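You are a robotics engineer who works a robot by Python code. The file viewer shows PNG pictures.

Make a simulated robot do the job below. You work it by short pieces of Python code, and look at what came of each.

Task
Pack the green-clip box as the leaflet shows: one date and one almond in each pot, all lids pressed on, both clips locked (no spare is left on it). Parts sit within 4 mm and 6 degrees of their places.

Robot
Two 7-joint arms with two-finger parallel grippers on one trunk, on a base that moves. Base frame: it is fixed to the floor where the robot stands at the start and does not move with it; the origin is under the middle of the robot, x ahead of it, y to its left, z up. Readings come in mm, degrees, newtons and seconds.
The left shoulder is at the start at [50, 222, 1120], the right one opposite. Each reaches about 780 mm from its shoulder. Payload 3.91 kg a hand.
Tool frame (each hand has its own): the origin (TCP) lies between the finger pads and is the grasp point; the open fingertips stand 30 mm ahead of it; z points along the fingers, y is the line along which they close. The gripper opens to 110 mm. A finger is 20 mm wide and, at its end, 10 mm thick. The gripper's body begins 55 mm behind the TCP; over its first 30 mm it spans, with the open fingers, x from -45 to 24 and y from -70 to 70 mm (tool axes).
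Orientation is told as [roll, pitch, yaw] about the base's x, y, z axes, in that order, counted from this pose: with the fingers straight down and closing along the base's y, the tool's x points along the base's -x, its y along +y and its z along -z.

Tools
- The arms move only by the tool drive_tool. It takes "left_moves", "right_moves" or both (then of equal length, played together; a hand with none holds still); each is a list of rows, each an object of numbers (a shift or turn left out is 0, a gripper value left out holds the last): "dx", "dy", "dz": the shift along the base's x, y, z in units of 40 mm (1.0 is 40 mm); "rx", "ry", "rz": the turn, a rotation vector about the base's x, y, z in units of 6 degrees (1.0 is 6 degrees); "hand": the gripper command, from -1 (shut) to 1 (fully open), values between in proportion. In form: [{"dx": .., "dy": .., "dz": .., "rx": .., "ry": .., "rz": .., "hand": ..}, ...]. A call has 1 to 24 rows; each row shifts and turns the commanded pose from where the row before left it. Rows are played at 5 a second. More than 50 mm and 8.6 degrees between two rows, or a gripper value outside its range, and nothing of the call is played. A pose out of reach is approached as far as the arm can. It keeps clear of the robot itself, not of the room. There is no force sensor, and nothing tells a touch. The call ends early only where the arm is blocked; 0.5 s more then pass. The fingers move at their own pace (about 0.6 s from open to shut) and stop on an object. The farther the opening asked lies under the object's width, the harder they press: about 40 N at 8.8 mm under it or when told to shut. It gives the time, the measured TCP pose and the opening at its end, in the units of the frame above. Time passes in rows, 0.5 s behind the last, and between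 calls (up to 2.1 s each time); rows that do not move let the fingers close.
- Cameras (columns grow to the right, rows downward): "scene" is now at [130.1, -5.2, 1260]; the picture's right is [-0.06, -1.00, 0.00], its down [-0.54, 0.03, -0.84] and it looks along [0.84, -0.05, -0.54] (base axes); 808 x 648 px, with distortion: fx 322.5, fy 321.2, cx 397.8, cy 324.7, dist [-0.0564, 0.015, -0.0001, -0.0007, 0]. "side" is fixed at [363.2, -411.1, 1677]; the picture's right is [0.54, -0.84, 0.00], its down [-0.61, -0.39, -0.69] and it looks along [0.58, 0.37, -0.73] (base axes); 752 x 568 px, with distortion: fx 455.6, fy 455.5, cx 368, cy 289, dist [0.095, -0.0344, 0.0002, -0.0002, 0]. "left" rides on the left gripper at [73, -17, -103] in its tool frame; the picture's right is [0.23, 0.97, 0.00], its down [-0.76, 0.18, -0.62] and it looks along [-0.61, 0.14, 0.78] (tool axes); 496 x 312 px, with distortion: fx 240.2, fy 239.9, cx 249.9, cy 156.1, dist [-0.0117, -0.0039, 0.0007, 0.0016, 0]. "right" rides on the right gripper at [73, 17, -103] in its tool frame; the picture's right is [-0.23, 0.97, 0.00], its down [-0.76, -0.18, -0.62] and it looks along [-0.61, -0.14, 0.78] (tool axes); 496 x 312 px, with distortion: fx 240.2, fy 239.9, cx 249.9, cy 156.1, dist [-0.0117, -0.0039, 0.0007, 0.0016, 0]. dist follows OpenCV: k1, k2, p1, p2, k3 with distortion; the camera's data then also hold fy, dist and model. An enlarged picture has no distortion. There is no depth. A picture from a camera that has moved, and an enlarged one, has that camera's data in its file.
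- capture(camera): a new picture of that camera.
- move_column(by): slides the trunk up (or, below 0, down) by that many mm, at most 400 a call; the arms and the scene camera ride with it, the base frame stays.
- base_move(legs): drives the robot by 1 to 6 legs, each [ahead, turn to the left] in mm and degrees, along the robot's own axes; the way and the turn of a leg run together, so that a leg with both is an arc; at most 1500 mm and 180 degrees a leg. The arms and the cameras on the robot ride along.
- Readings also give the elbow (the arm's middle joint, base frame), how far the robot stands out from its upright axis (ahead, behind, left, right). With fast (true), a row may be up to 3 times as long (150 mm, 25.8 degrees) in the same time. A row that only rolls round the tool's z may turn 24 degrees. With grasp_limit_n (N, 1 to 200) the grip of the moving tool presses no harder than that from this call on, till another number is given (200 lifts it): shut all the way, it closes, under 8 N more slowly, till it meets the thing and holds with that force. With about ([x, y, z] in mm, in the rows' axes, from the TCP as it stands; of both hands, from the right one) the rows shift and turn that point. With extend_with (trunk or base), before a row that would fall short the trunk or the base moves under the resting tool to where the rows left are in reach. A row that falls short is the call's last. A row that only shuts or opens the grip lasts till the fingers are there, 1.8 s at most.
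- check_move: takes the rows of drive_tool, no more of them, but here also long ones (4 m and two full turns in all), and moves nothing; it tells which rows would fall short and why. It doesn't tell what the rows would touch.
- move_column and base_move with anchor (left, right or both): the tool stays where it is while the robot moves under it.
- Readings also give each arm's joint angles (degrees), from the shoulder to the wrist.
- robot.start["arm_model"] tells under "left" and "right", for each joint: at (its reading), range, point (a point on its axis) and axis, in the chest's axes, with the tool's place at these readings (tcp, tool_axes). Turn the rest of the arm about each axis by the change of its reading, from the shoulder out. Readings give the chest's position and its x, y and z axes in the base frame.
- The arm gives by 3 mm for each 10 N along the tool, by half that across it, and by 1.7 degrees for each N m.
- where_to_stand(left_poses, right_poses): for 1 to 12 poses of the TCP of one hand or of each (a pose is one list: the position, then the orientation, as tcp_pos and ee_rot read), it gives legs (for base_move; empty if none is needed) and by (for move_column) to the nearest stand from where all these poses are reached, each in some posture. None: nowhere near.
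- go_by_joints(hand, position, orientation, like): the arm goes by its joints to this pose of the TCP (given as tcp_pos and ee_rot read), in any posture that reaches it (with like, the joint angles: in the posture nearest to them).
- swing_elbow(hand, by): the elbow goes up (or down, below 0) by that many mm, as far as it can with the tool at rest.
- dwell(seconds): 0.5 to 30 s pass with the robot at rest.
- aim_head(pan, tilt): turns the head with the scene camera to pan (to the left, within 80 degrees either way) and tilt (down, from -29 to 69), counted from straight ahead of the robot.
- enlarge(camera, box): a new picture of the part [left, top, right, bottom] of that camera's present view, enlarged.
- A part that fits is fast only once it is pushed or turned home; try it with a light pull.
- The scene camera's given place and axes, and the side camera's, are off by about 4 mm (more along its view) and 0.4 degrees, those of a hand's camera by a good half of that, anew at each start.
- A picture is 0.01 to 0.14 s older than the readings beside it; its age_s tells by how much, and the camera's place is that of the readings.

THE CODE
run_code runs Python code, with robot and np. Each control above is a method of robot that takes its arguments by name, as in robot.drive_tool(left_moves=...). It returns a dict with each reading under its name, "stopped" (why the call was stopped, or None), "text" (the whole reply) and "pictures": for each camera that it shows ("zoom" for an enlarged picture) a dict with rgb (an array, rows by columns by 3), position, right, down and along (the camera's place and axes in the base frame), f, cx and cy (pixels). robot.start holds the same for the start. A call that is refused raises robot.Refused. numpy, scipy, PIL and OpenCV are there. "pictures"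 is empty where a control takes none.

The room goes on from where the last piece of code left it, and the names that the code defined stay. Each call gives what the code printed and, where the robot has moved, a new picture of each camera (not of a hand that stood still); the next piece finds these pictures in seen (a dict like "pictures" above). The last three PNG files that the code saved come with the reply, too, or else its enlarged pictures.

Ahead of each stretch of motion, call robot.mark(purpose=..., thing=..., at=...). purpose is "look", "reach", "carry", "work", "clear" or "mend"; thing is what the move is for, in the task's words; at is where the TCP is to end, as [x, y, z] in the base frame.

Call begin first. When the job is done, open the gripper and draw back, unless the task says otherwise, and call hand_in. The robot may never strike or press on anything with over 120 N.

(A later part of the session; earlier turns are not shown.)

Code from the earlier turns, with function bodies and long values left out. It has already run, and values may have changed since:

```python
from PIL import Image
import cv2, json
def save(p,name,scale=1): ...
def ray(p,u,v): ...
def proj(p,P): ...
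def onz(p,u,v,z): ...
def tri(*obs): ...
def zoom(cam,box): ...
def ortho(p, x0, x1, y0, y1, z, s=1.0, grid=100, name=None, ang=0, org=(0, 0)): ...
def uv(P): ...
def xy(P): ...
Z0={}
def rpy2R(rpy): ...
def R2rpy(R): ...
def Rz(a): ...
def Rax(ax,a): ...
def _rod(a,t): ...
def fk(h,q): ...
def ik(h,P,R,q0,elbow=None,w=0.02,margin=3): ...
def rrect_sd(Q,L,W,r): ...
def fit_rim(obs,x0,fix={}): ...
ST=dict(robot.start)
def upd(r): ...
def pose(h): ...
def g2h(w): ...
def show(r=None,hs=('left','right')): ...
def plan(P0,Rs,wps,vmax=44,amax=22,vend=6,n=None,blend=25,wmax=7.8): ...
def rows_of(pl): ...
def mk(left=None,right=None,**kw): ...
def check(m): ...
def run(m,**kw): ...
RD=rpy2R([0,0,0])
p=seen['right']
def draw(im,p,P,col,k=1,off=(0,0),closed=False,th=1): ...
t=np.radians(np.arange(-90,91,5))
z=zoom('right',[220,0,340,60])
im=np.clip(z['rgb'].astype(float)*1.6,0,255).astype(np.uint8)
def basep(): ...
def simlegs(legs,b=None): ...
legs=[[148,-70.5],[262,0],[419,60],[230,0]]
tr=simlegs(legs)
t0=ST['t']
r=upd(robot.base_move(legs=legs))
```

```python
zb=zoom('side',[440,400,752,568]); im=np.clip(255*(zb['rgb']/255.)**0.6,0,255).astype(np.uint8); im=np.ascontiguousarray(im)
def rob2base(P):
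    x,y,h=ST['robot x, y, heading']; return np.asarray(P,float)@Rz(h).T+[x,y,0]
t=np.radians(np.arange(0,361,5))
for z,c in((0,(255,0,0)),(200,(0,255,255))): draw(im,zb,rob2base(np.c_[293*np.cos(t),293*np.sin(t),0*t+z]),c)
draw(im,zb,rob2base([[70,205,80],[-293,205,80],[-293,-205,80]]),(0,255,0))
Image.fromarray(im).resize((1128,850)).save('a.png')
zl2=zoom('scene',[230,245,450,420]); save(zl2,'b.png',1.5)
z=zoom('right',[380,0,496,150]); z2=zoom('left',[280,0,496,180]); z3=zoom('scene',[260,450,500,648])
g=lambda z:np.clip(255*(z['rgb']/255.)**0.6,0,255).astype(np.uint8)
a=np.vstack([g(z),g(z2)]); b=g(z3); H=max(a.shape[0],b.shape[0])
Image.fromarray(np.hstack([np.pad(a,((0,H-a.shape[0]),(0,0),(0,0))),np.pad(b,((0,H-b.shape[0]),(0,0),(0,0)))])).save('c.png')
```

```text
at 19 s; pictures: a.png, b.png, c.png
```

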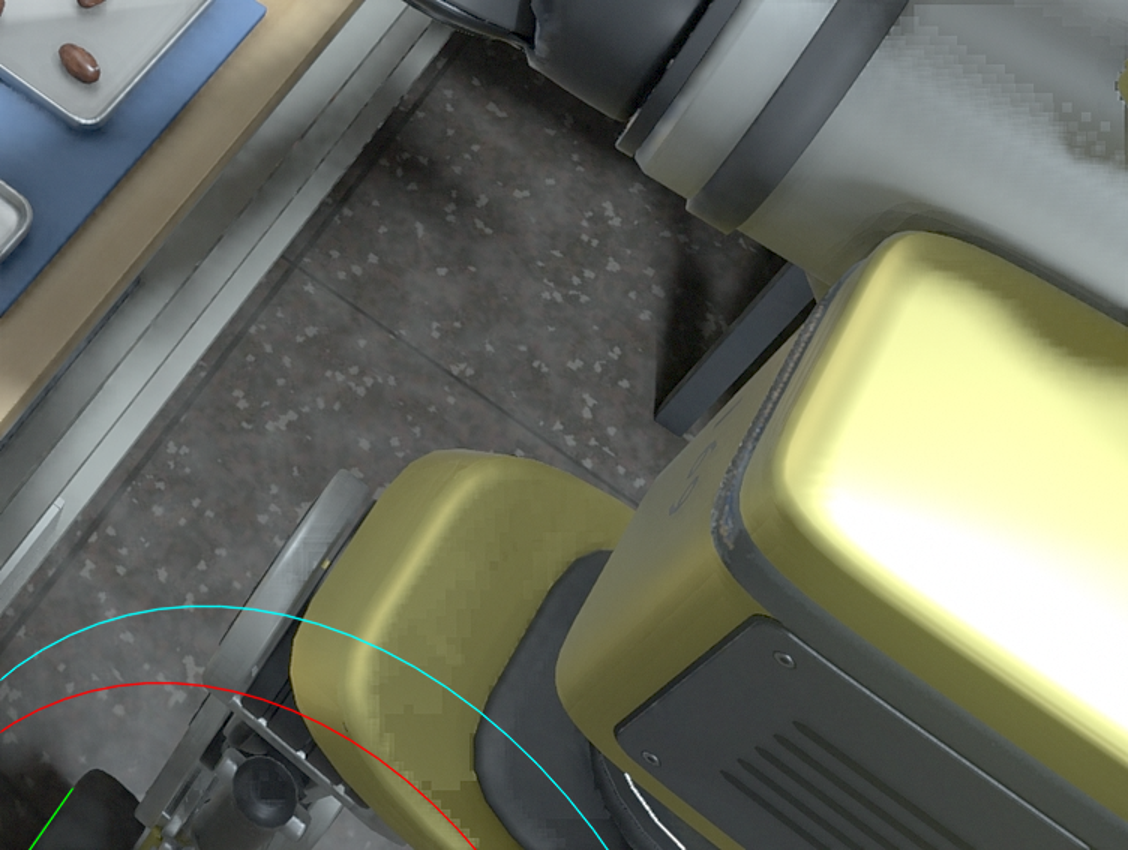

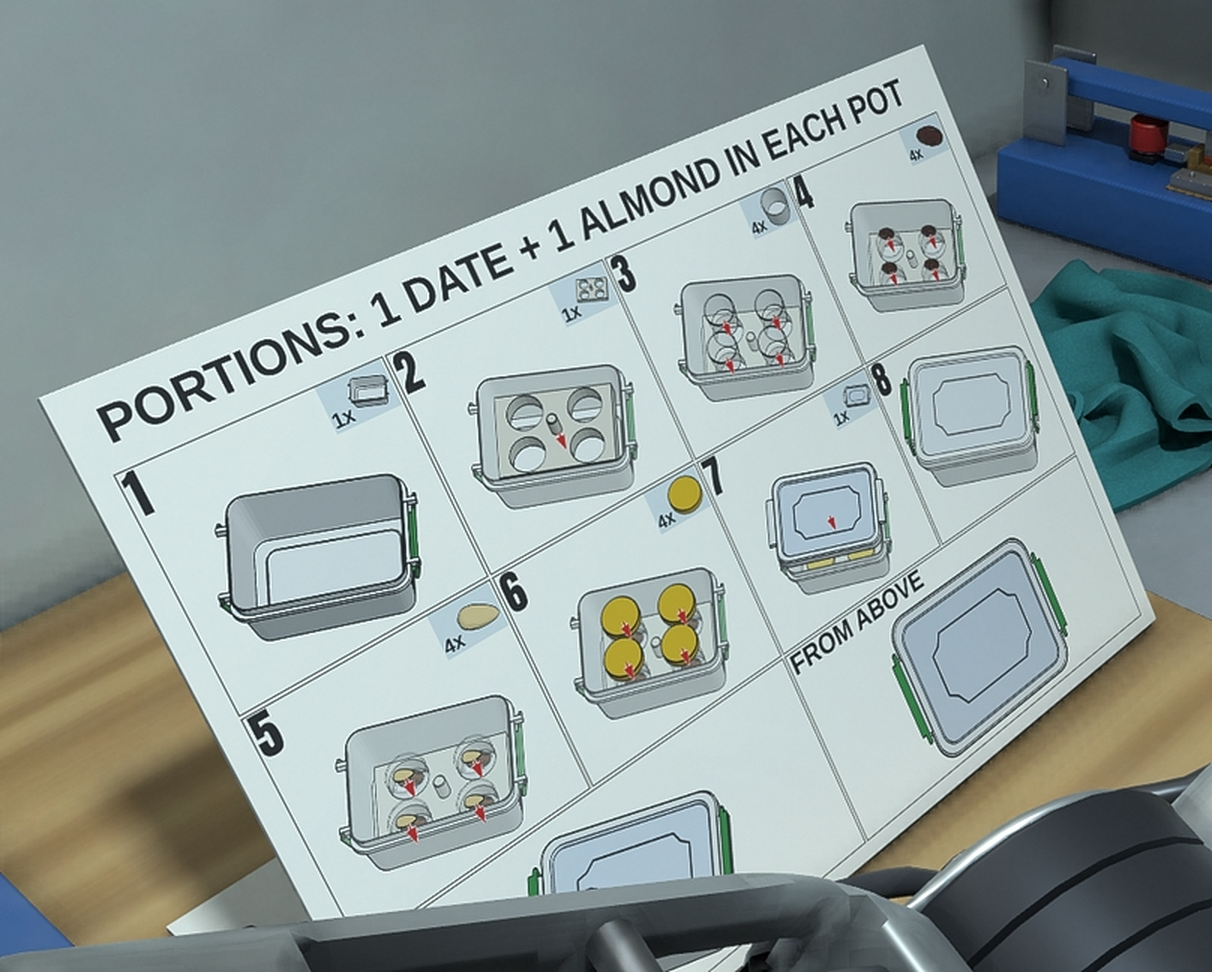

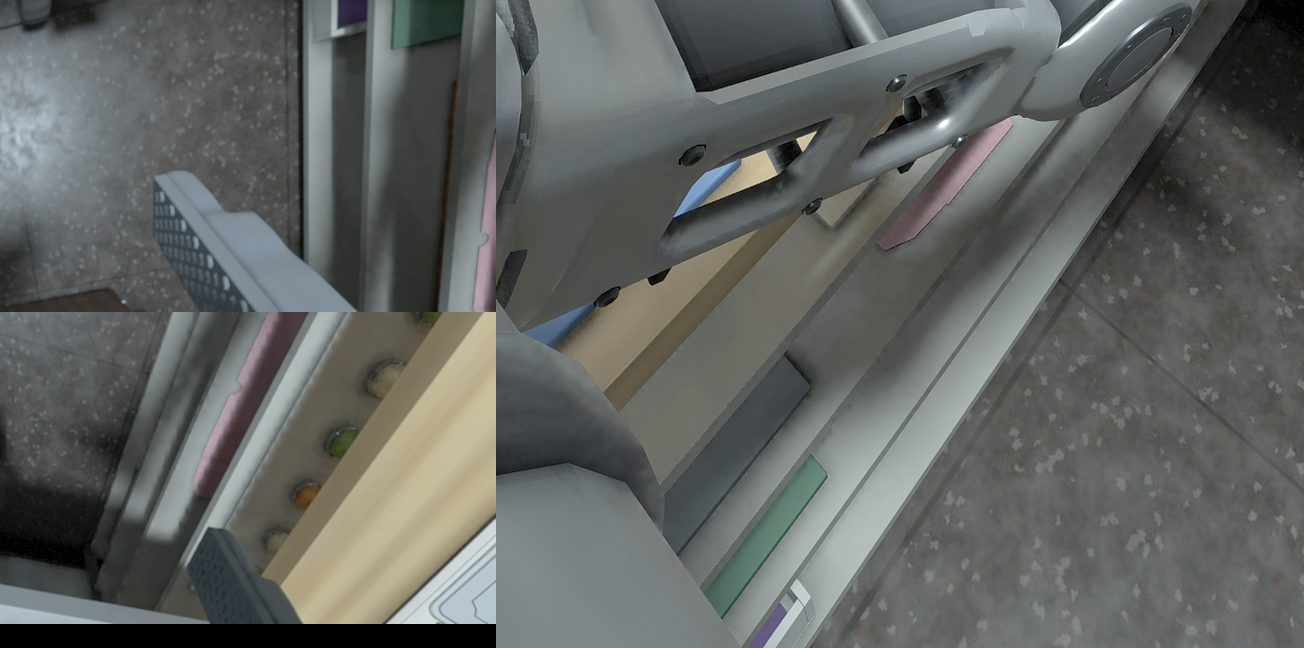

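```python
def base2rob(P):
    x,y,h=ST['robot x, y, heading']; return (np.asarray(P,float)-[x,y,0])@Rz(h)
for n,px in {'barfront':(345,472),'barmid':(205,685),'barrear':(140,820),'pelvFront':(450,452),'pelvFront2':(630,503),'pelvSide':(292,660),'wheel':(95,770),'packTop':(790,480),'packTopF':(900,235),'packLow':(560,680)}.items():
    print(n,[base2rob(onz(zb,px[0]/1.5,px[1]/1.5,z)).round(0).tolist() for z in ((100,300,500,700,850) if 'pack' not in n else (900,1000,1100,1200,1300))])
def w2c(P,b,cz):  # table(u,v,z) -> chest frame for base b=(u,v,h)
    return (np.asarray(P,float)-[b[0],b[1],cz])@Rz(b[2])
def c2w(P,b,cz): return np.asarray(P,float)@Rz(b[2]).T+[b[0],b[1],cz]
def leafdist(P):
    # leaflet board: segment (v,z) from (-75,840) to (75,1101), u 1115..1540
    a=np.array([-75,840.]);d=np.array([150,261.]);t=np.clip(((P[:,1:]-a)@d)/(d@d),0,1); e=P[:,1:]-a-t[:,None]*d
    du=np.maximum(np.maximum(1115-P[:,0],P[:,0]-1540),0); return np.sqrt((e**2).sum(1)+du**2)
def armpts(h,q,b,cz):
    p,R,pts=fk(h,q); W=c2w(pts,b,cz); t=np.linspace(0,1,15)[:,None]
    return W,np.vstack([W[1]+(W[3]-W[1])*t,W[3]+(W[5]-W[3])*t])
for b in [(1145,-485,0),(1250,-480,0),(1250,-440,8),(1280,-420,10)]:
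  for elb in [(0,0,600),(-400,0,300),(-600,0,0)]:
    P=w2c([1473,199,925],b,1234); R=Rz(-b[2])@RD
    q,e=ik('left',P,R,np.array([110,70,0,60,0,-60,0.]),elbow=np.array([50,222,0])+P/2+elb,w=0.002)
    W,A=armpts('left',q,b,1234); print(b,elb,q,round(e,1),'elbow',W[3],'clear',leafdist(A).min().round())
```

```text
barfront [[443.0, 169.0, 100.0], [337.0, 167.0, 300.0], [231.0, 165.0, 500.0], [124.0, 163.0, 700.0], [45.0, 162.0, 850.0]]
barmid [[203.0, 167.0, 100.0], [127.0, 165.0, 300.0], [51.0, 163.0, 500.0], [-24.0, 161.0, 700.0], [-81.0, 160.0, 850.0]]
barrear [[82.0, 151.0, 100.0], [22.0, 152.0, 300.0], [-39.0, 152.0, 500.0], [-99.0, 152.0, 700.0], [-145.0, 152.0, 850.0]]
pelvFront [[525.0, 108.0, 100.0], [408.0, 113.0, 300.0], [291.0, 119.0, 500.0], [175.0, 125.0, 700.0], [87.0, 129.0, 850.0]]
pelvFront2 [[591.0, -33.0, 100.0], [466.0, -9.0, 300.0], [341.0, 14.0, 500.0], [216.0, 38.0, 700.0], [122.0, 56.0, 850.0]]
pelvSide [[270.0, 123.0, 100.0], [186.0, 127.0, 300.0], [101.0, 131.0, 500.0], [17.0, 134.0, 700.0], [-46.0, 137.0, 850.0]]
wheel [[88.0, 198.0, 100.0], [27.0, 192.0, 300.0], [-35.0, 187.0, 500.0], [-96.0, 181.0, 700.0], [-142.0, 177.0, 850.0]]
packTop [[149.0, 13.0, 900.0], [79.0, 31.0, 1000.0], [9.0, 49.0, 1100.0], [-61.0, 67.0, 1200.0], [-131.0, 85.0, 1300.0]]
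packTopF [[309.0, 18.0, 900.0], [218.0, 35.0, 1000.0], [128.0, 52.0, 1100.0], [37.0, 70.0, 1200.0], [-54.0, 87.0, 1300.0]]
packLow [[1.0, 53.0, 900.0], [-50.0, 66.0, 1000.0], [-101.0, 78.0, 1100.0], [-152.0, 91.0, 1200.0], [-203.0, 104.0, 1300.0]]
(1145, -485, 0) (0, 0, 600) [  85.1   79.4 -115.6   47.5  111.   -67.4  -35.9] 0.0 elbow [1266.3   26.4 1219.2] clear 76.0
(1145, -485, 0) (-400, 0, 300) [ 56.4  79.9 -75.5  47.6  98.7 -72.5 -34.4] 0.0 elbow [1256.9   26.8 1198.9] clear 67.0
(1145, -485, 0) (-600, 0, 0) [ 23.3  72.2 -17.9  47.6  73.7 -83.6 -35.2] 0.0 elbow [1250.6   18.7 1152.6] clear 39.0
(1250, -480, 0) (0, 0, 600) [-63.   74.9  49.4  70.   88.4 -74.2 -32.5] 0.0 elbow [1250.    33.5 1193.9] clear 66.0
(1250, -480, 0) (-400, 0, 300) [-63.   74.9  49.4  70.   88.4 -74.2 -32.5] 0.0 elbow [1250.    33.5 1193.9] clear 66.0
(1250, -480, 0) (-600, 0, 0) [-38.7  67.1  42.5  70.   72.9 -85.4 -34.3] 0.0 elbow [1247.    21.6 1144.2] clear 34.0
(1250, -440, 8) (0, 0, 600) [-38.3 117.2 -22.2  79.7 140.6 -40.5 -38.4] 0.0 elbow [1325.    65.7 1324. ] clear 112.0
(1250, -440, 8) (-400, 0, 300) [ 13.2  93.4 -41.2  79.7  99.  -63.3 -22. ] 0.0 elbow [1240.6   83.8 1241.8] clear 101.0
(1250, -440, 8) (-600, 0, 0) [ 73.2  92.2 -97.4  79.7  95.2 -66.3 -21.6] 0.0 elbow [1234.4   83.2 1229.1] clear 97.0
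(1280, -420, 10) (0, 0, 600) [-33.  119.2 -27.5  88.3 137.4 -36.  -35.2] 0.0 elbow [1332.7   83.4 1339.3] clear 117.0
(1280, -420, 10) (-400, 0, 300) [ 39.4  96.  -67.8  88.3  96.1 -62.  -18.2] 0.0 elbow [1236.7  100.5 1248.6] clear 108.0
(1280, -420, 10) (-600, 0, 0) [  80.1   95.7 -104.    88.3   91.8  -66.1  -17.9] 0.0 elbow [1228.2   99.1 1231. ] clear 103.0
at 19 s; pictures: none, as the robot has not moved
```

```python
def U(u,v,z): return xy([u,v,z])
def RU(yaw=0,tilt=None):   # tool down, yaw counted in the table's axes
    R=Rz(yaw-10.5)@RD
    return R
robot.mark(purpose='reach',thing='green-clip box',at=U(1473,199,935).tolist())
m=mk(left=[(U(1025,-70,1055),RU(0),55),(U(1030,190,1040),RU(0),55)],blend=70); c=check(m)
if 'every row' in c['text']: r=run(m)
```

```text
19 rows: every row is in reach
t 23.0 stopped None base [725.5, -631.7, -10.2] chest z 1231.7
  left [1044.1, -0.3, 1042.3] uv [1026.7  190. ] [0.1, -0.1, -10.9] w 55.3 q [52.8, 113.0, -72.7, 78.9, 107.3, -75.8, -34.6] elb [ 808.9   14.7 1297.6]
at 23 s; pictures: scene, left, side
```

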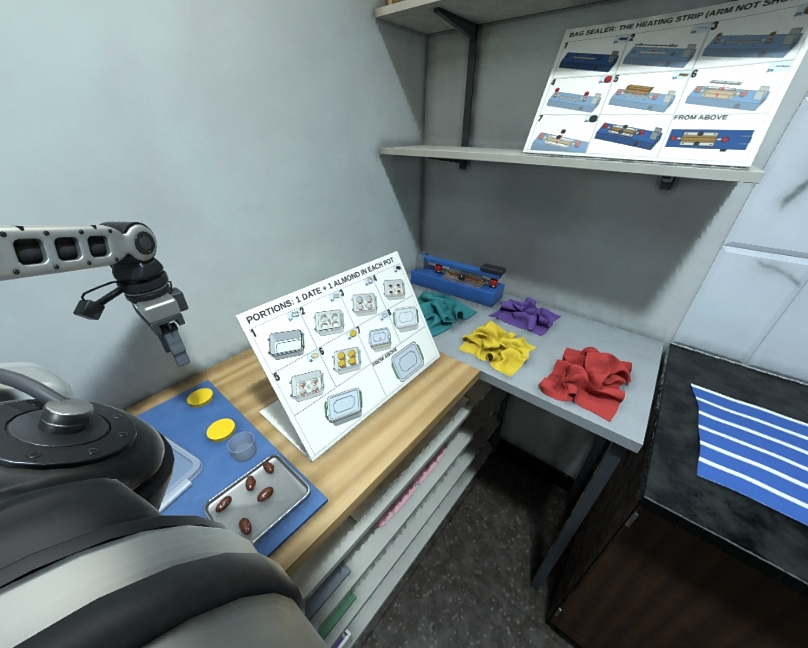

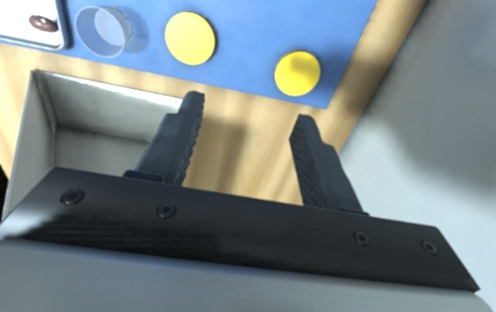

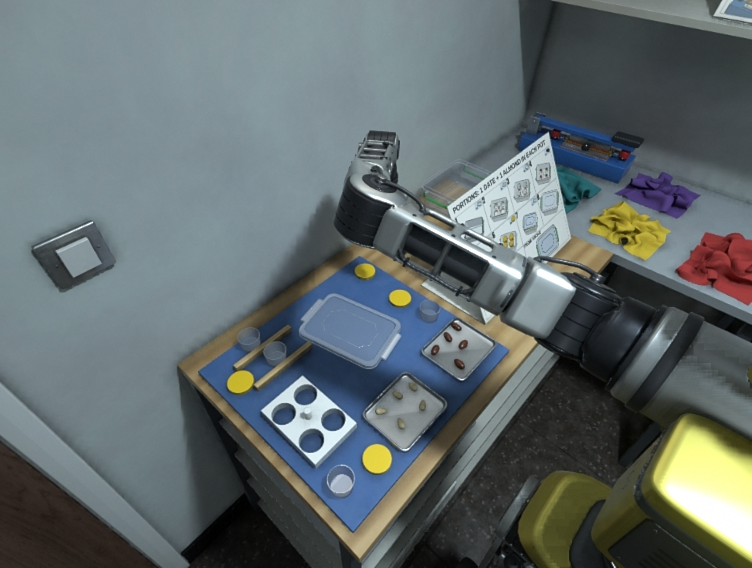

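```python
L1=seen['left']
print(uv(onz(L1,190,38,853)),uv(onz(L1,297,73,853)),uv(onz(L1,328,108,843)))
print(uv([1042.4,-71]),uv([1076.2,53.7]),uv([1124,100.7]))
t0=ST['t']; r=upd(robot.base_move(legs=[[400,1.5]])); show(r); print(basep(),r['t']-t0, r['stands out'])
```

```text
[1031.3  120.7  853. ] [1042.3  250.7  853. ] [1081.9  311.8  843. ]
[1037.9  120.2] [1048.4  248.9] [1086.8  303.8]
t 29.8 stopped stopped in leg 1: the robot was blocked (the scanner: something stands in the base's way); the commanded pose is now the measured one base [1095.2, -693.5, -9.2] chest z 1231.3
  left [1397.3, -57.9, 1042.7] uv [1384.5  197.7] [0.3, -0.1, -9.6] w 55.3 q [52.8, 113.1, -72.7, 79.1, 107.2, -75.6, -34.4] elb [1165.9   18.7 1296.9]
  right [1389.7, -1047.5, 1081.1] uv [1557.3 -776.7] [0.3, 20.1, -9.3] w 110.1 q [98.8, 65.7, -95.4, 109.5, -71.3, 105.4, -134.2] elb [1404.8 -963.3 1251.1]
[1203.2 -482.3    1.3] 6.800000000000001 [468.0, 293.0, 733.0, 549.0]
at 30 s; pictures: scene, right, left, side
```

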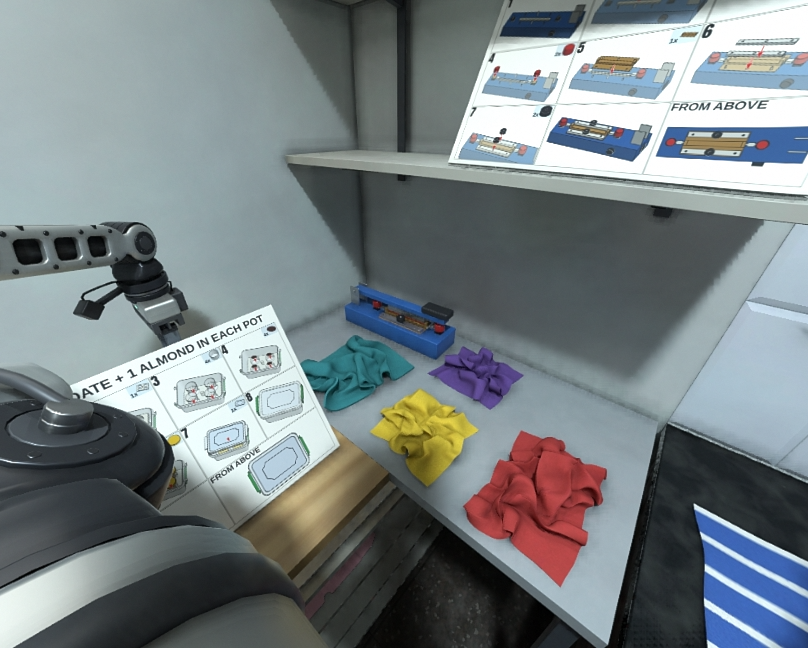

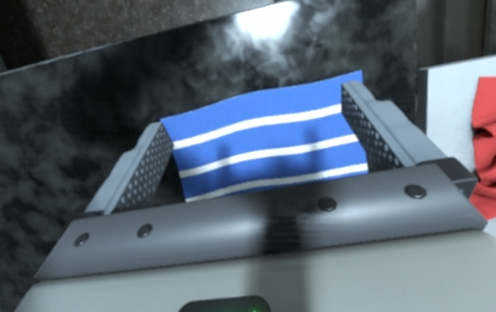

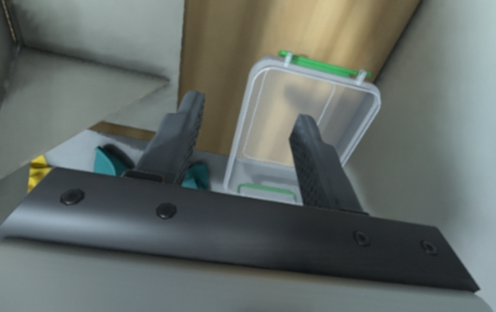

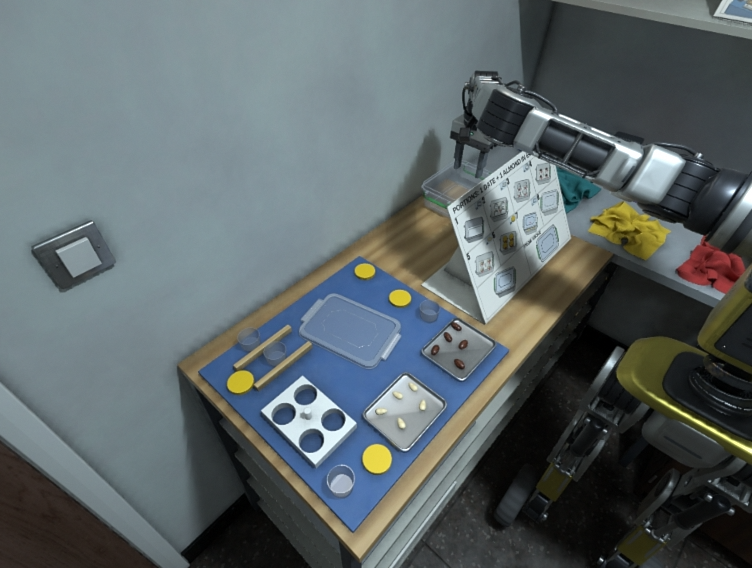

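```python
zA=zoom('left',[200,35,400,215]); save(zA,'a.png',2.2)
R2=seen['right']
for z in (810,820,830): print(z,[uv(onz(R2,*p,z)).round(0) for p in ((0,73),(280,3),(414,0),(420,68),(428,68))])
ortho(zA,1340,1620,170,380,916,4,grid=20,name='b.png',ang=-10.5)
zz=zoom('side',[470,300,752,568]); Image.fromarray(g(zz)).resize((1128,850)).save('c.png')
```

```text
810 [array([ 1427., -1212.,   810.]), array([1430., -729.,  810.]), array([1464., -550.,  810.]), array([1555., -541.,  810.]), array([1557., -530.,  810.])]
820 [array([ 1430., -1201.,   820.]), array([1432., -730.,  820.]), array([1465., -555.,  820.]), array([1554., -547.,  820.]), array([1556., -536.,  820.])]
830 [array([ 1432., -1189.,   830.]), array([1434., -731.,  830.]), array([1467., -561.,  830.]), array([1554., -552.,  830.]), array([1556., -542.,  830.])]
at 30 s; pictures: a.png, b.png, c.png
```

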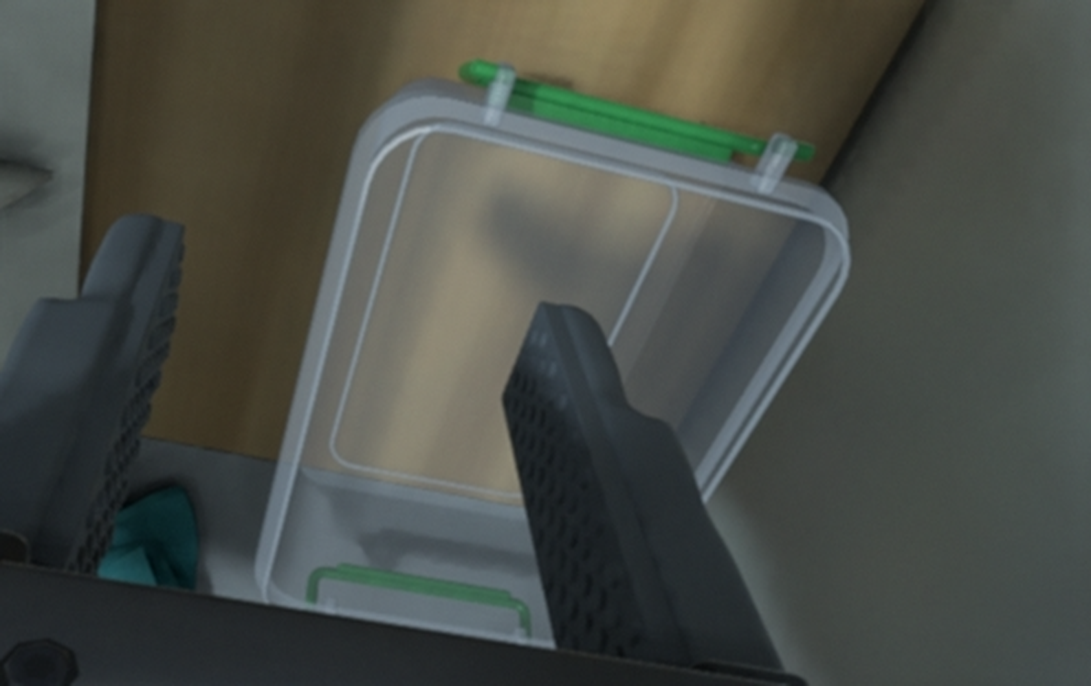

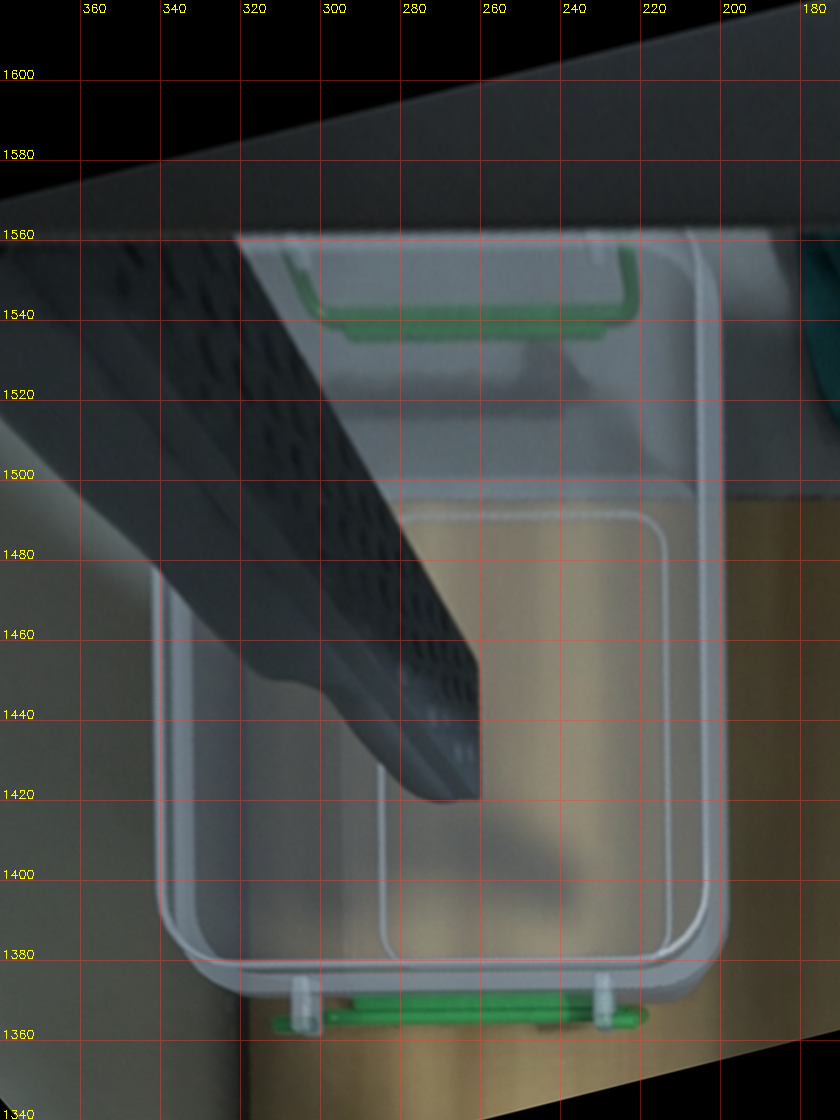

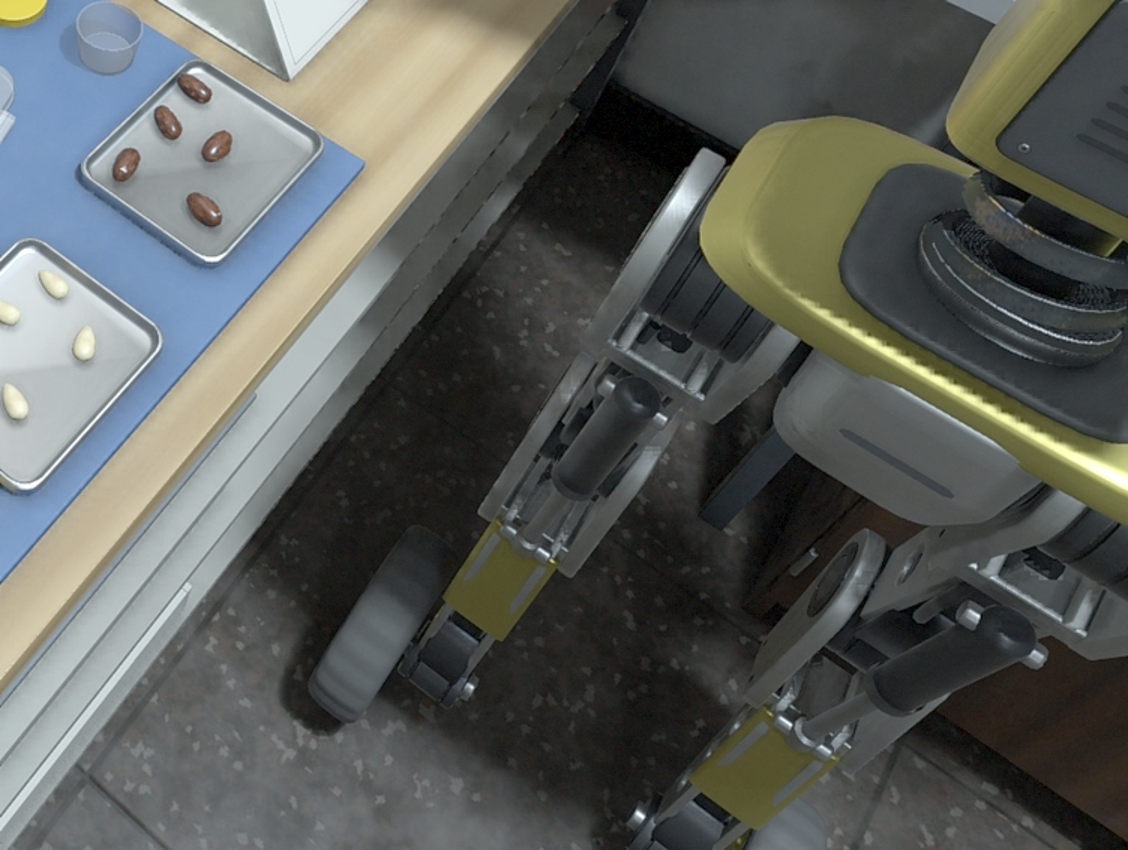

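```python
def TU(yaw=0,ax=None,ang=0):  # tool down with yaw (table axes), then leaned about a table axis
    R=Rz(yaw)@RD
    if ax is not None: R=Rax(ax,ang)@R
    return Rz(-10.5)@R
Rb=TU(0,[1,0,0],4); print(uv(Rb[:,2])*100)
m=mk(left=[(U(1472,199,985),Rb,50),(U(1472,200,962),Rb,50,14)]); c=check(m)
if 'every row' in c['text']: r=run(m)
W,A=armpts('left',np.array(ST['left_joint angles']),basep(),ST['chest position'][2]); print(W,leafdist(A).min())
```

```text
[ -0.    7.  -99.8]
6 rows: every row is in reach
t 31.4 stopped None base [1095.2, -693.5, -9.2] chest z 1236.9
  left [1484.1, -72.9, 960.8] uv [1472.5  198.8] [4.0, -0.1, -10.8] w 50.1 q [47.5, 94.6, -70.0, 68.8, 97.7, -68.5, -27.4] elb [1241.6   35.2 1244.8]
[[1249.6 -323.4 1236.9]
 [1248.2 -259.  1236.9]
 [1240.9 -170.2 1241.8]
 [1242.1   39.  1245.5]
 [1310.3   98.3 1218.3]
 [1472.4  186.4 1152.6]
 [1472.4  190.3 1097.7]] 103.1293237438847
at 31 s; pictures: scene, left, side
```

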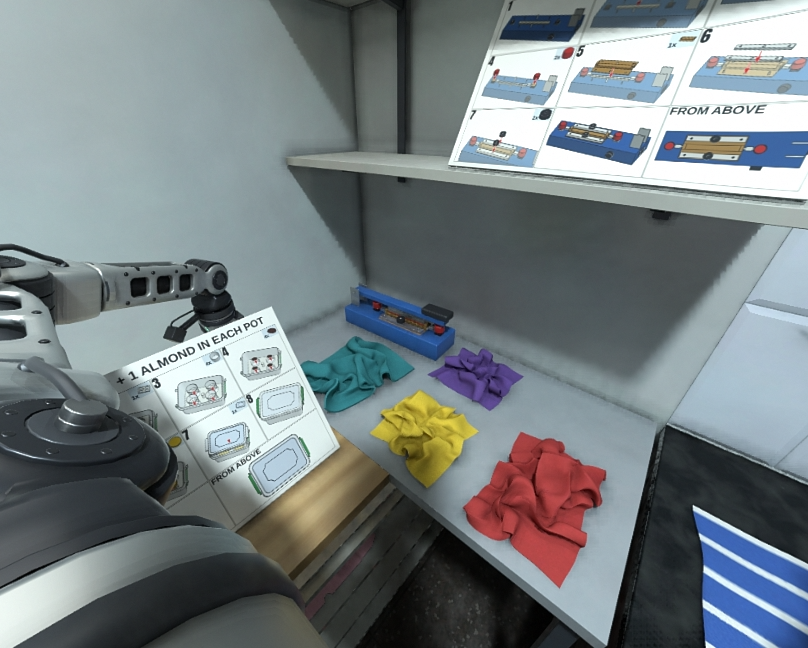

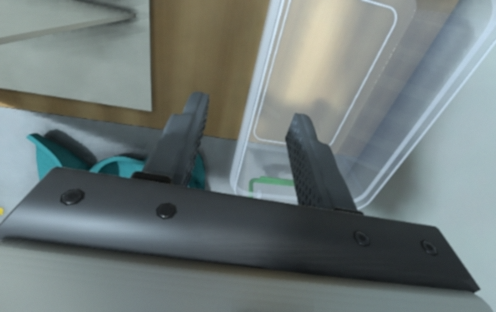

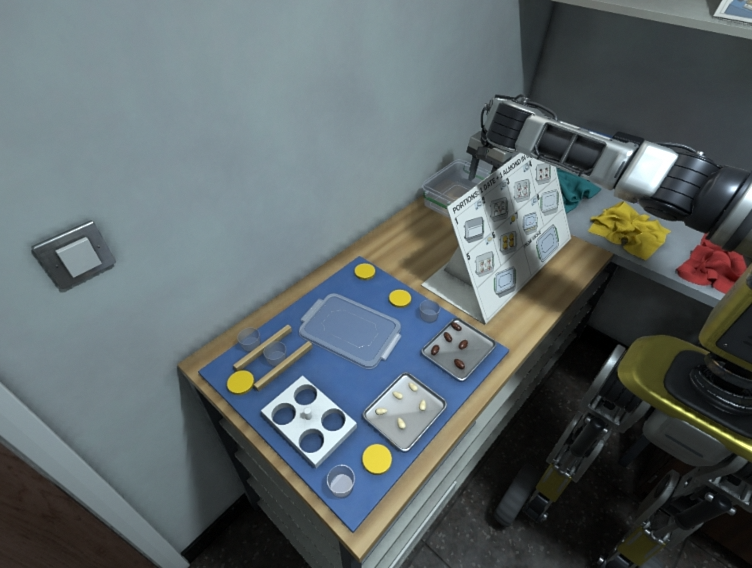

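```python
def tool2base(h,P):
    p,R=pose(h); return np.asarray(P,float)@R.T+p
def fing_overlay(im,cam,h,k):
    w=ST[h+'_grip_width']/2
    for s in(-1,1):
        draw(im,cam,tool2base(h,[[10,s*w,-10],[10,s*w,30],[-10,s*w,30],[-10,s*w,-10]]),(255,0,0),k)
        draw(im,cam,tool2base(h,[[10,s*w,30],[10,s*(w+10),30],[10,s*(w+10),10]]),(255,0,0),k)
def big(cam,k,gam=1.0):
    im=cv2.resize(np.asarray(cam['rgb']).astype(np.uint8),None,fx=k,fy=k,interpolation=cv2.INTER_CUBIC)
    return np.ascontiguousarray(np.clip(255*(im/255.)**gam,0,255).astype(np.uint8))
zB=zoom('left',[160,70,350,190]); im=big(zB,2.4,0.7); fing_overlay(im,zB,'left',2.4); Image.fromarray(im).save('a.png')
zC=zoom('left',[190,0,496,215]); ortho(zC,1400,1600,170,380,916,4,grid=20,name='b.png',ang=-10.5)
```

```text
at 31 s; pictures: a.png, b.png
```

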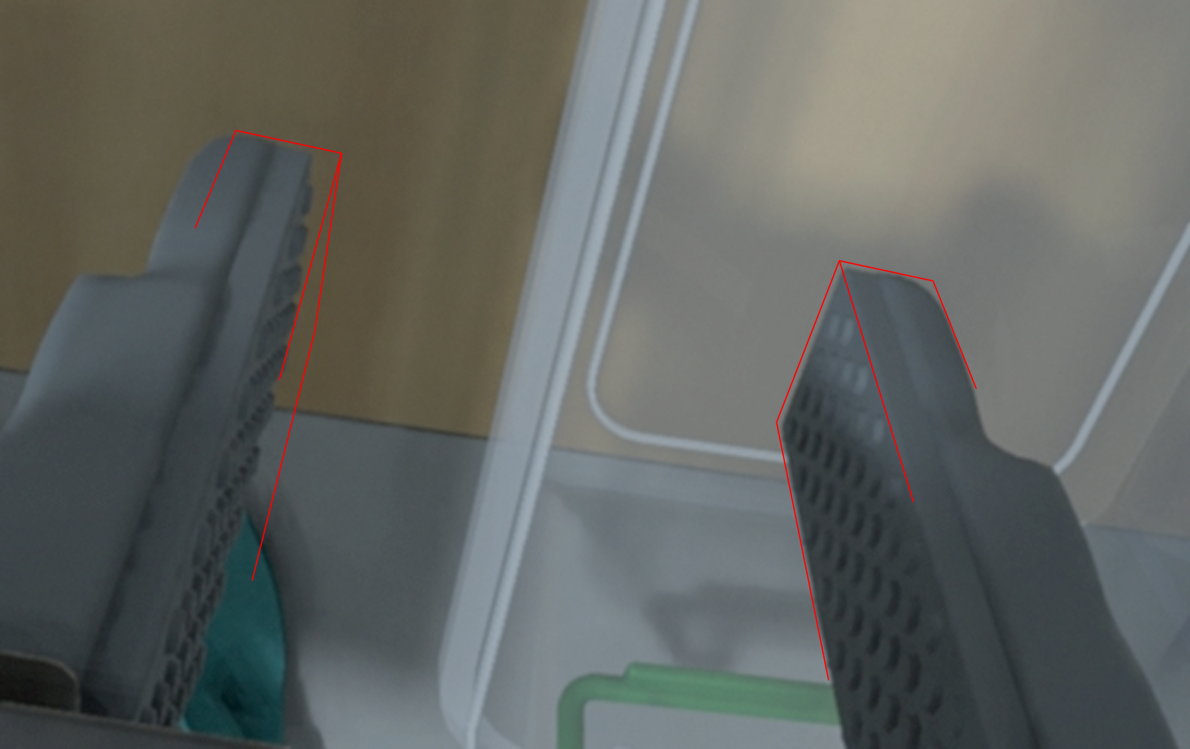

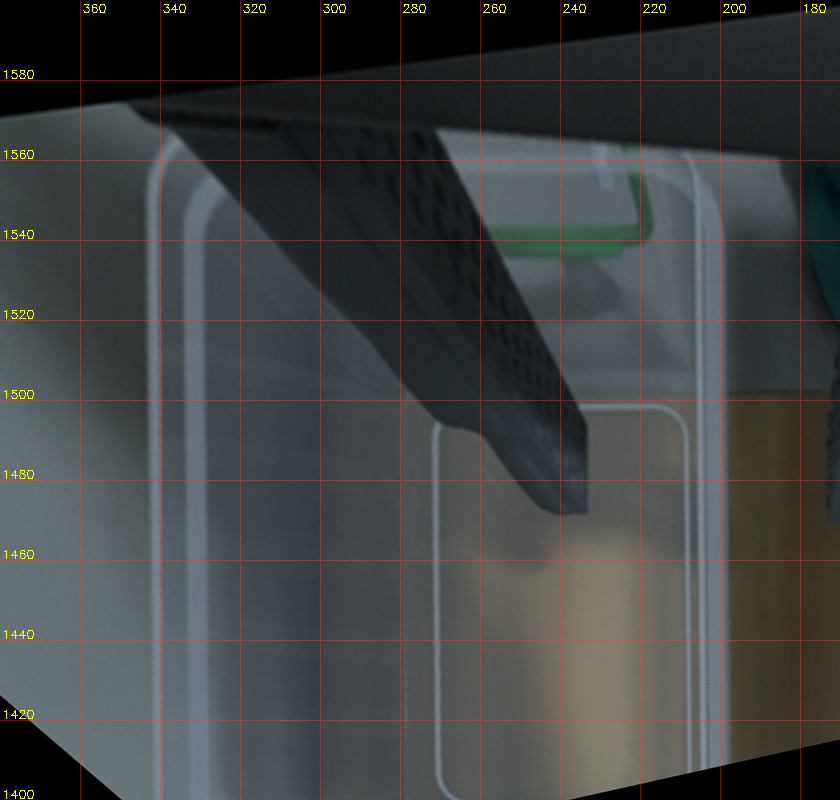

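```python
def grip(h,w,**kw):
    r=upd(robot.drive_tool(**{h+'_moves':[dict(hand=g2h(w))]},**kw)); show(r,[h]); return r
m=mk(left=[(U(1472,203,926),Rb,50,18)]); m['left_moves'].append(dict(hand=-1)); r=run(m)
```

```text
t 33.1 stopped None base [1095.2, -693.5, -9.2] chest z 1237.0
  left [1484.0, -68.5, 926.0] uv [1471.6  203.1] [4.3, 0.0, -10.2] w 7.2 q [44.8, 91.0, -72.6, 64.3, 99.6, -63.3, -28.8] elb [1255.6   37.4 1229.3]
at 33 s; pictures: scene, left, side
```

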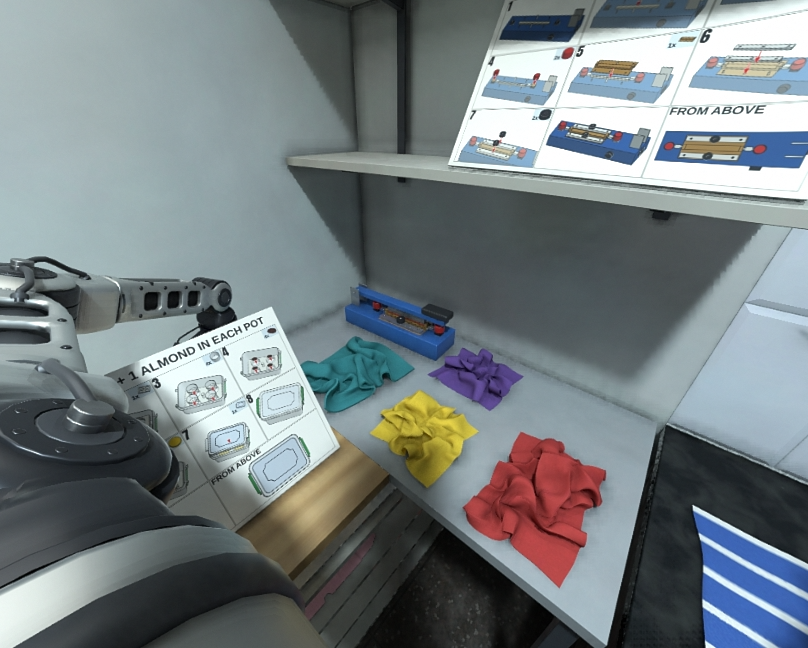

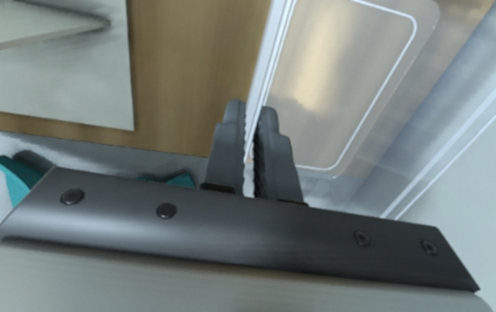

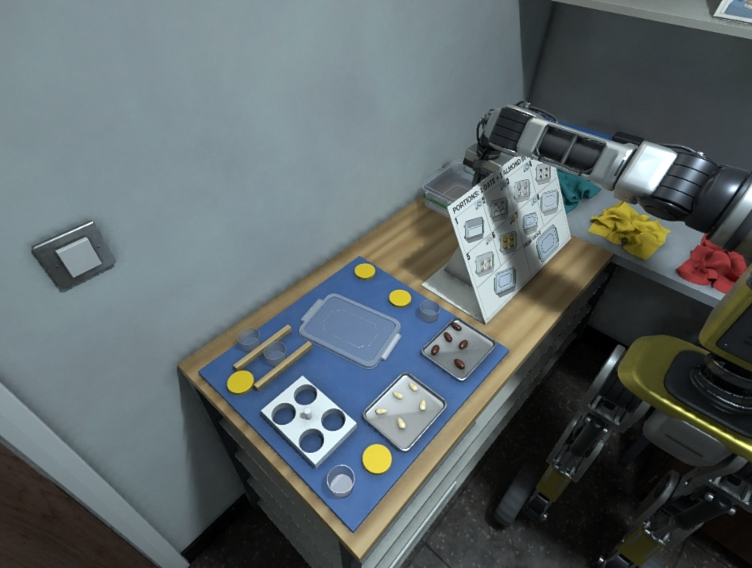

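```python
LG=zoom('left',[190,0,496,215]); PG=pose('left')
robot.mark(purpose='carry',thing='green-clip box',at=U(700,-8,931).tolist())
m=mk(left=[(U(1471,200,945),Rb,None,15),(U(1465,186,1030),Rb,None)],vend=12); r=run(m)
LH=zoom('left',[190,0,496,215])
Image.fromarray(np.hstack([big(LG,1.3,.8),big(LH,1.3,.8)])).save('a.png')
```

```text
t 34.6 stopped None base [1095.2, -693.5, -9.2] chest z 1236.9
  left [1473.2, -82.7, 1029.4] uv [1463.6  187.2] [3.6, 0.1, -10.5] w 7.2 q [49.5, 101.2, -62.9, 76.1, 96.8, -78.0, -24.8] elb [1217.1   32.8 1266.7]
at 35 s; pictures: scene, left, side, a.png
```

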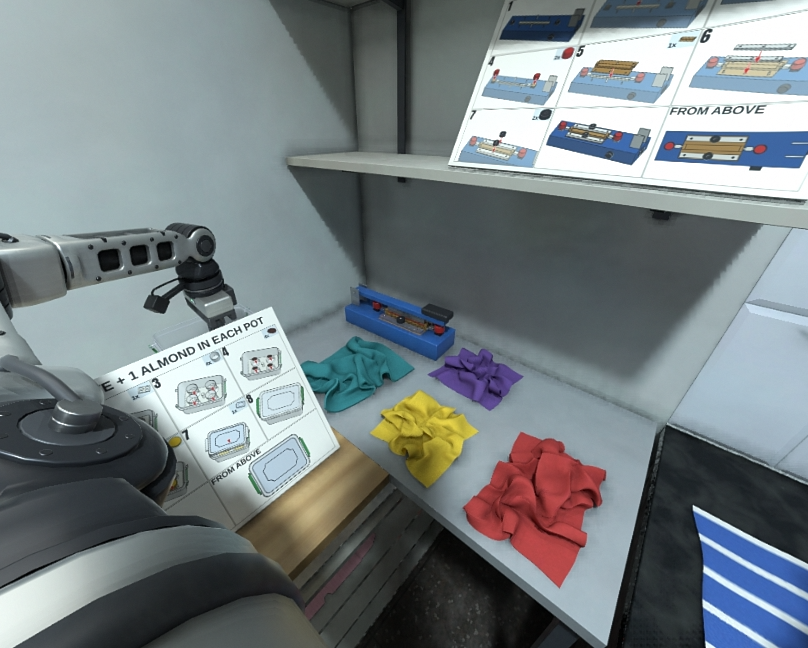

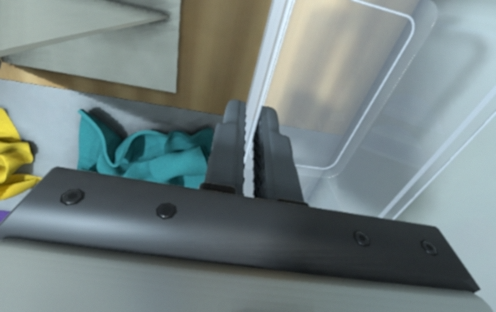

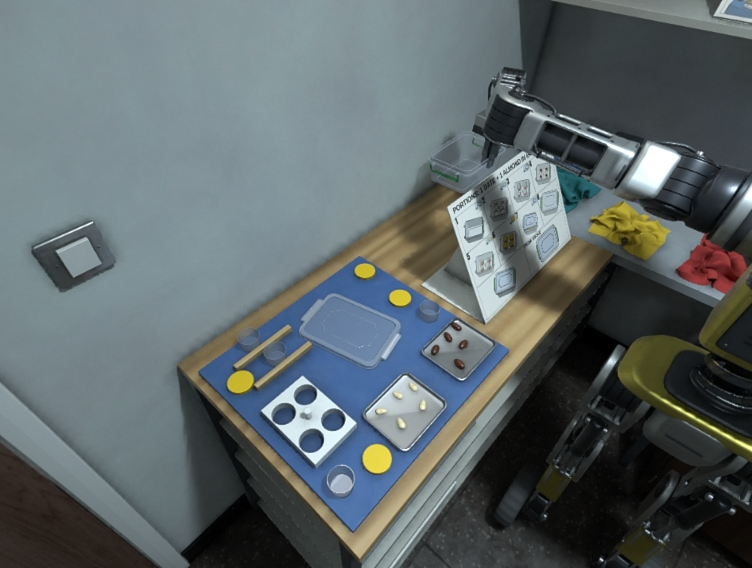

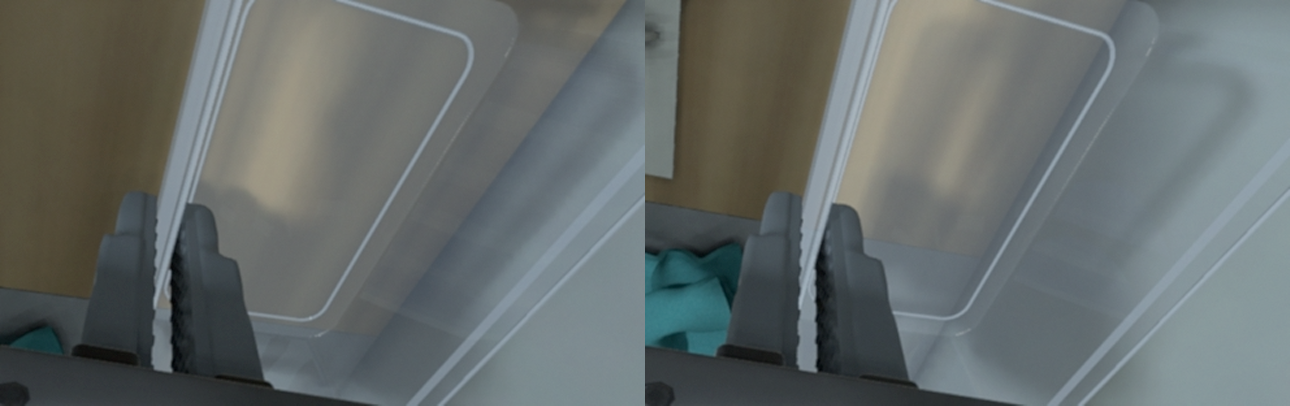

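```python
def RBox(yaw): return Rz(yaw)@Rb
Pend=rob2base([425,130,1135])
m=mk(left=[(U(1462,175,1245),Rb,None),(U(1560,-110,1245),RBox(-50),None),(Pend,RBox(-108),None)],blend=55); c=check(m)
if 'every row' in c['text']: r=run(m)
```

```text
22 rows: every row is in reach
t 39.9 stopped None base [1095.2, -693.5, -9.2] chest z 1238.1
  left [1539.2, -633.7, 1135.9] uv [1628.9 -342.6] [4.2, -0.1, -118.4] w 7.1 q [-52.2, 146.6, 59.3, 106.0, 115.6, -72.3, -48.1] elb [1454.6 -105.  1387.5]
at 40 s; pictures: scene, left, side
```

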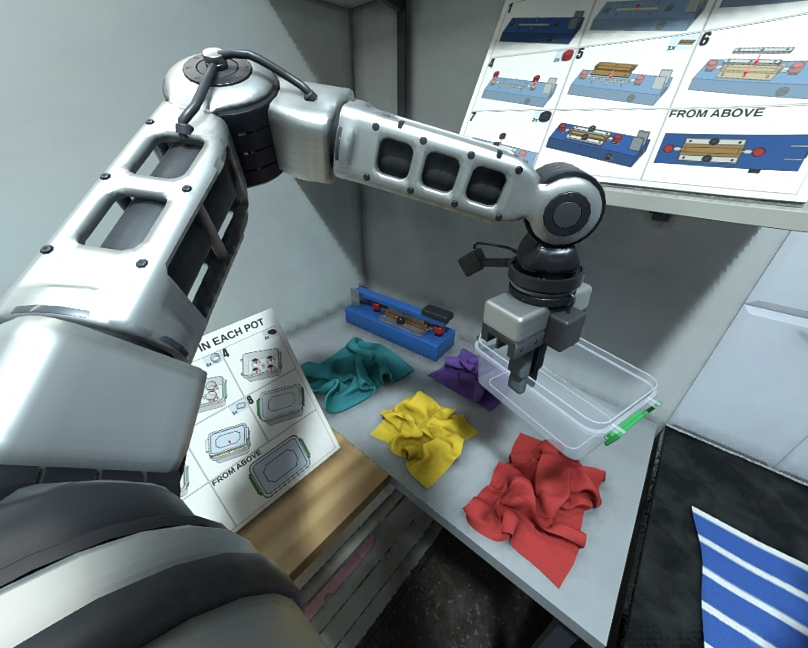

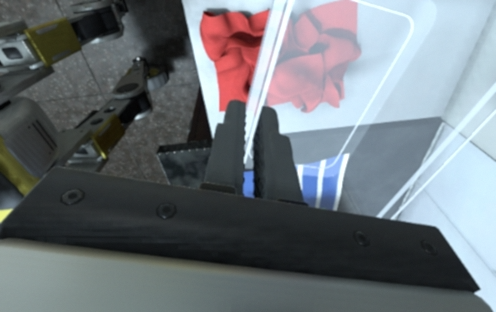

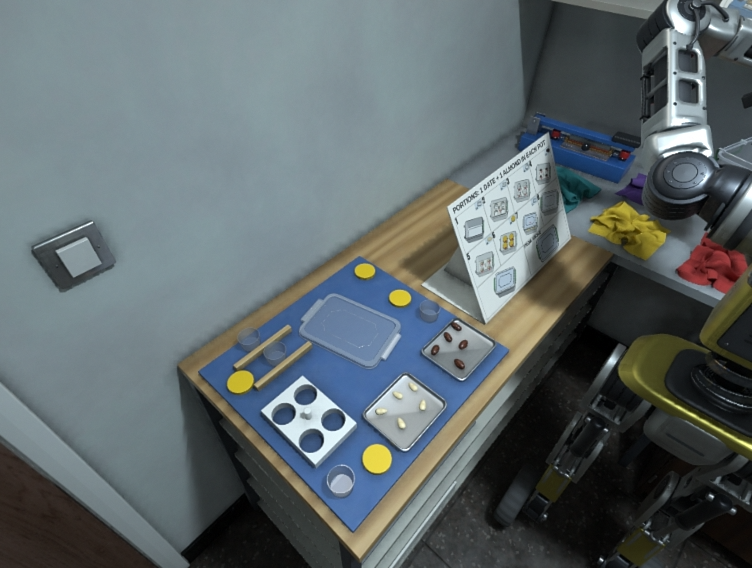

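```python
legs=[[-497,0],[36,108.7]]; print(simlegs(legs)[-1])
upd(robot.aim_head(pan=-20,tilt=45))
r=upd(robot.base_move(legs=legs)); show(r); print(basep(), r['stands out'])
```

```text
[ 723.8 -468.1  110. ]
t 49.2 stopped None base [644.5, -598.7, 101.2] chest z 1237.6
  left [434.2, -205.7, 1136.3] uv [ 464.4 -123.1] [4.2, -0.3, -7.9] w 7.1 q [-52.1, 146.5, 59.2, 106.1, 115.7, -72.3, -48.0] elb [ 301.1 -370.5 1388.8]
  right [874.6, -199.3, 1082.5] uv [896.3 -36.6] [0.1, 20.1, 101.4] w 110.1 q [98.6, 65.7, -96.5, 109.7, -71.9, 104.3, -134.4] elb [1125.9 -118.4 1255.6]
[ 742.8 -471.2  111.7] [484.0, 293.0, 441.0, 550.0]
at 49 s; pictures: scene, right, left, side
```

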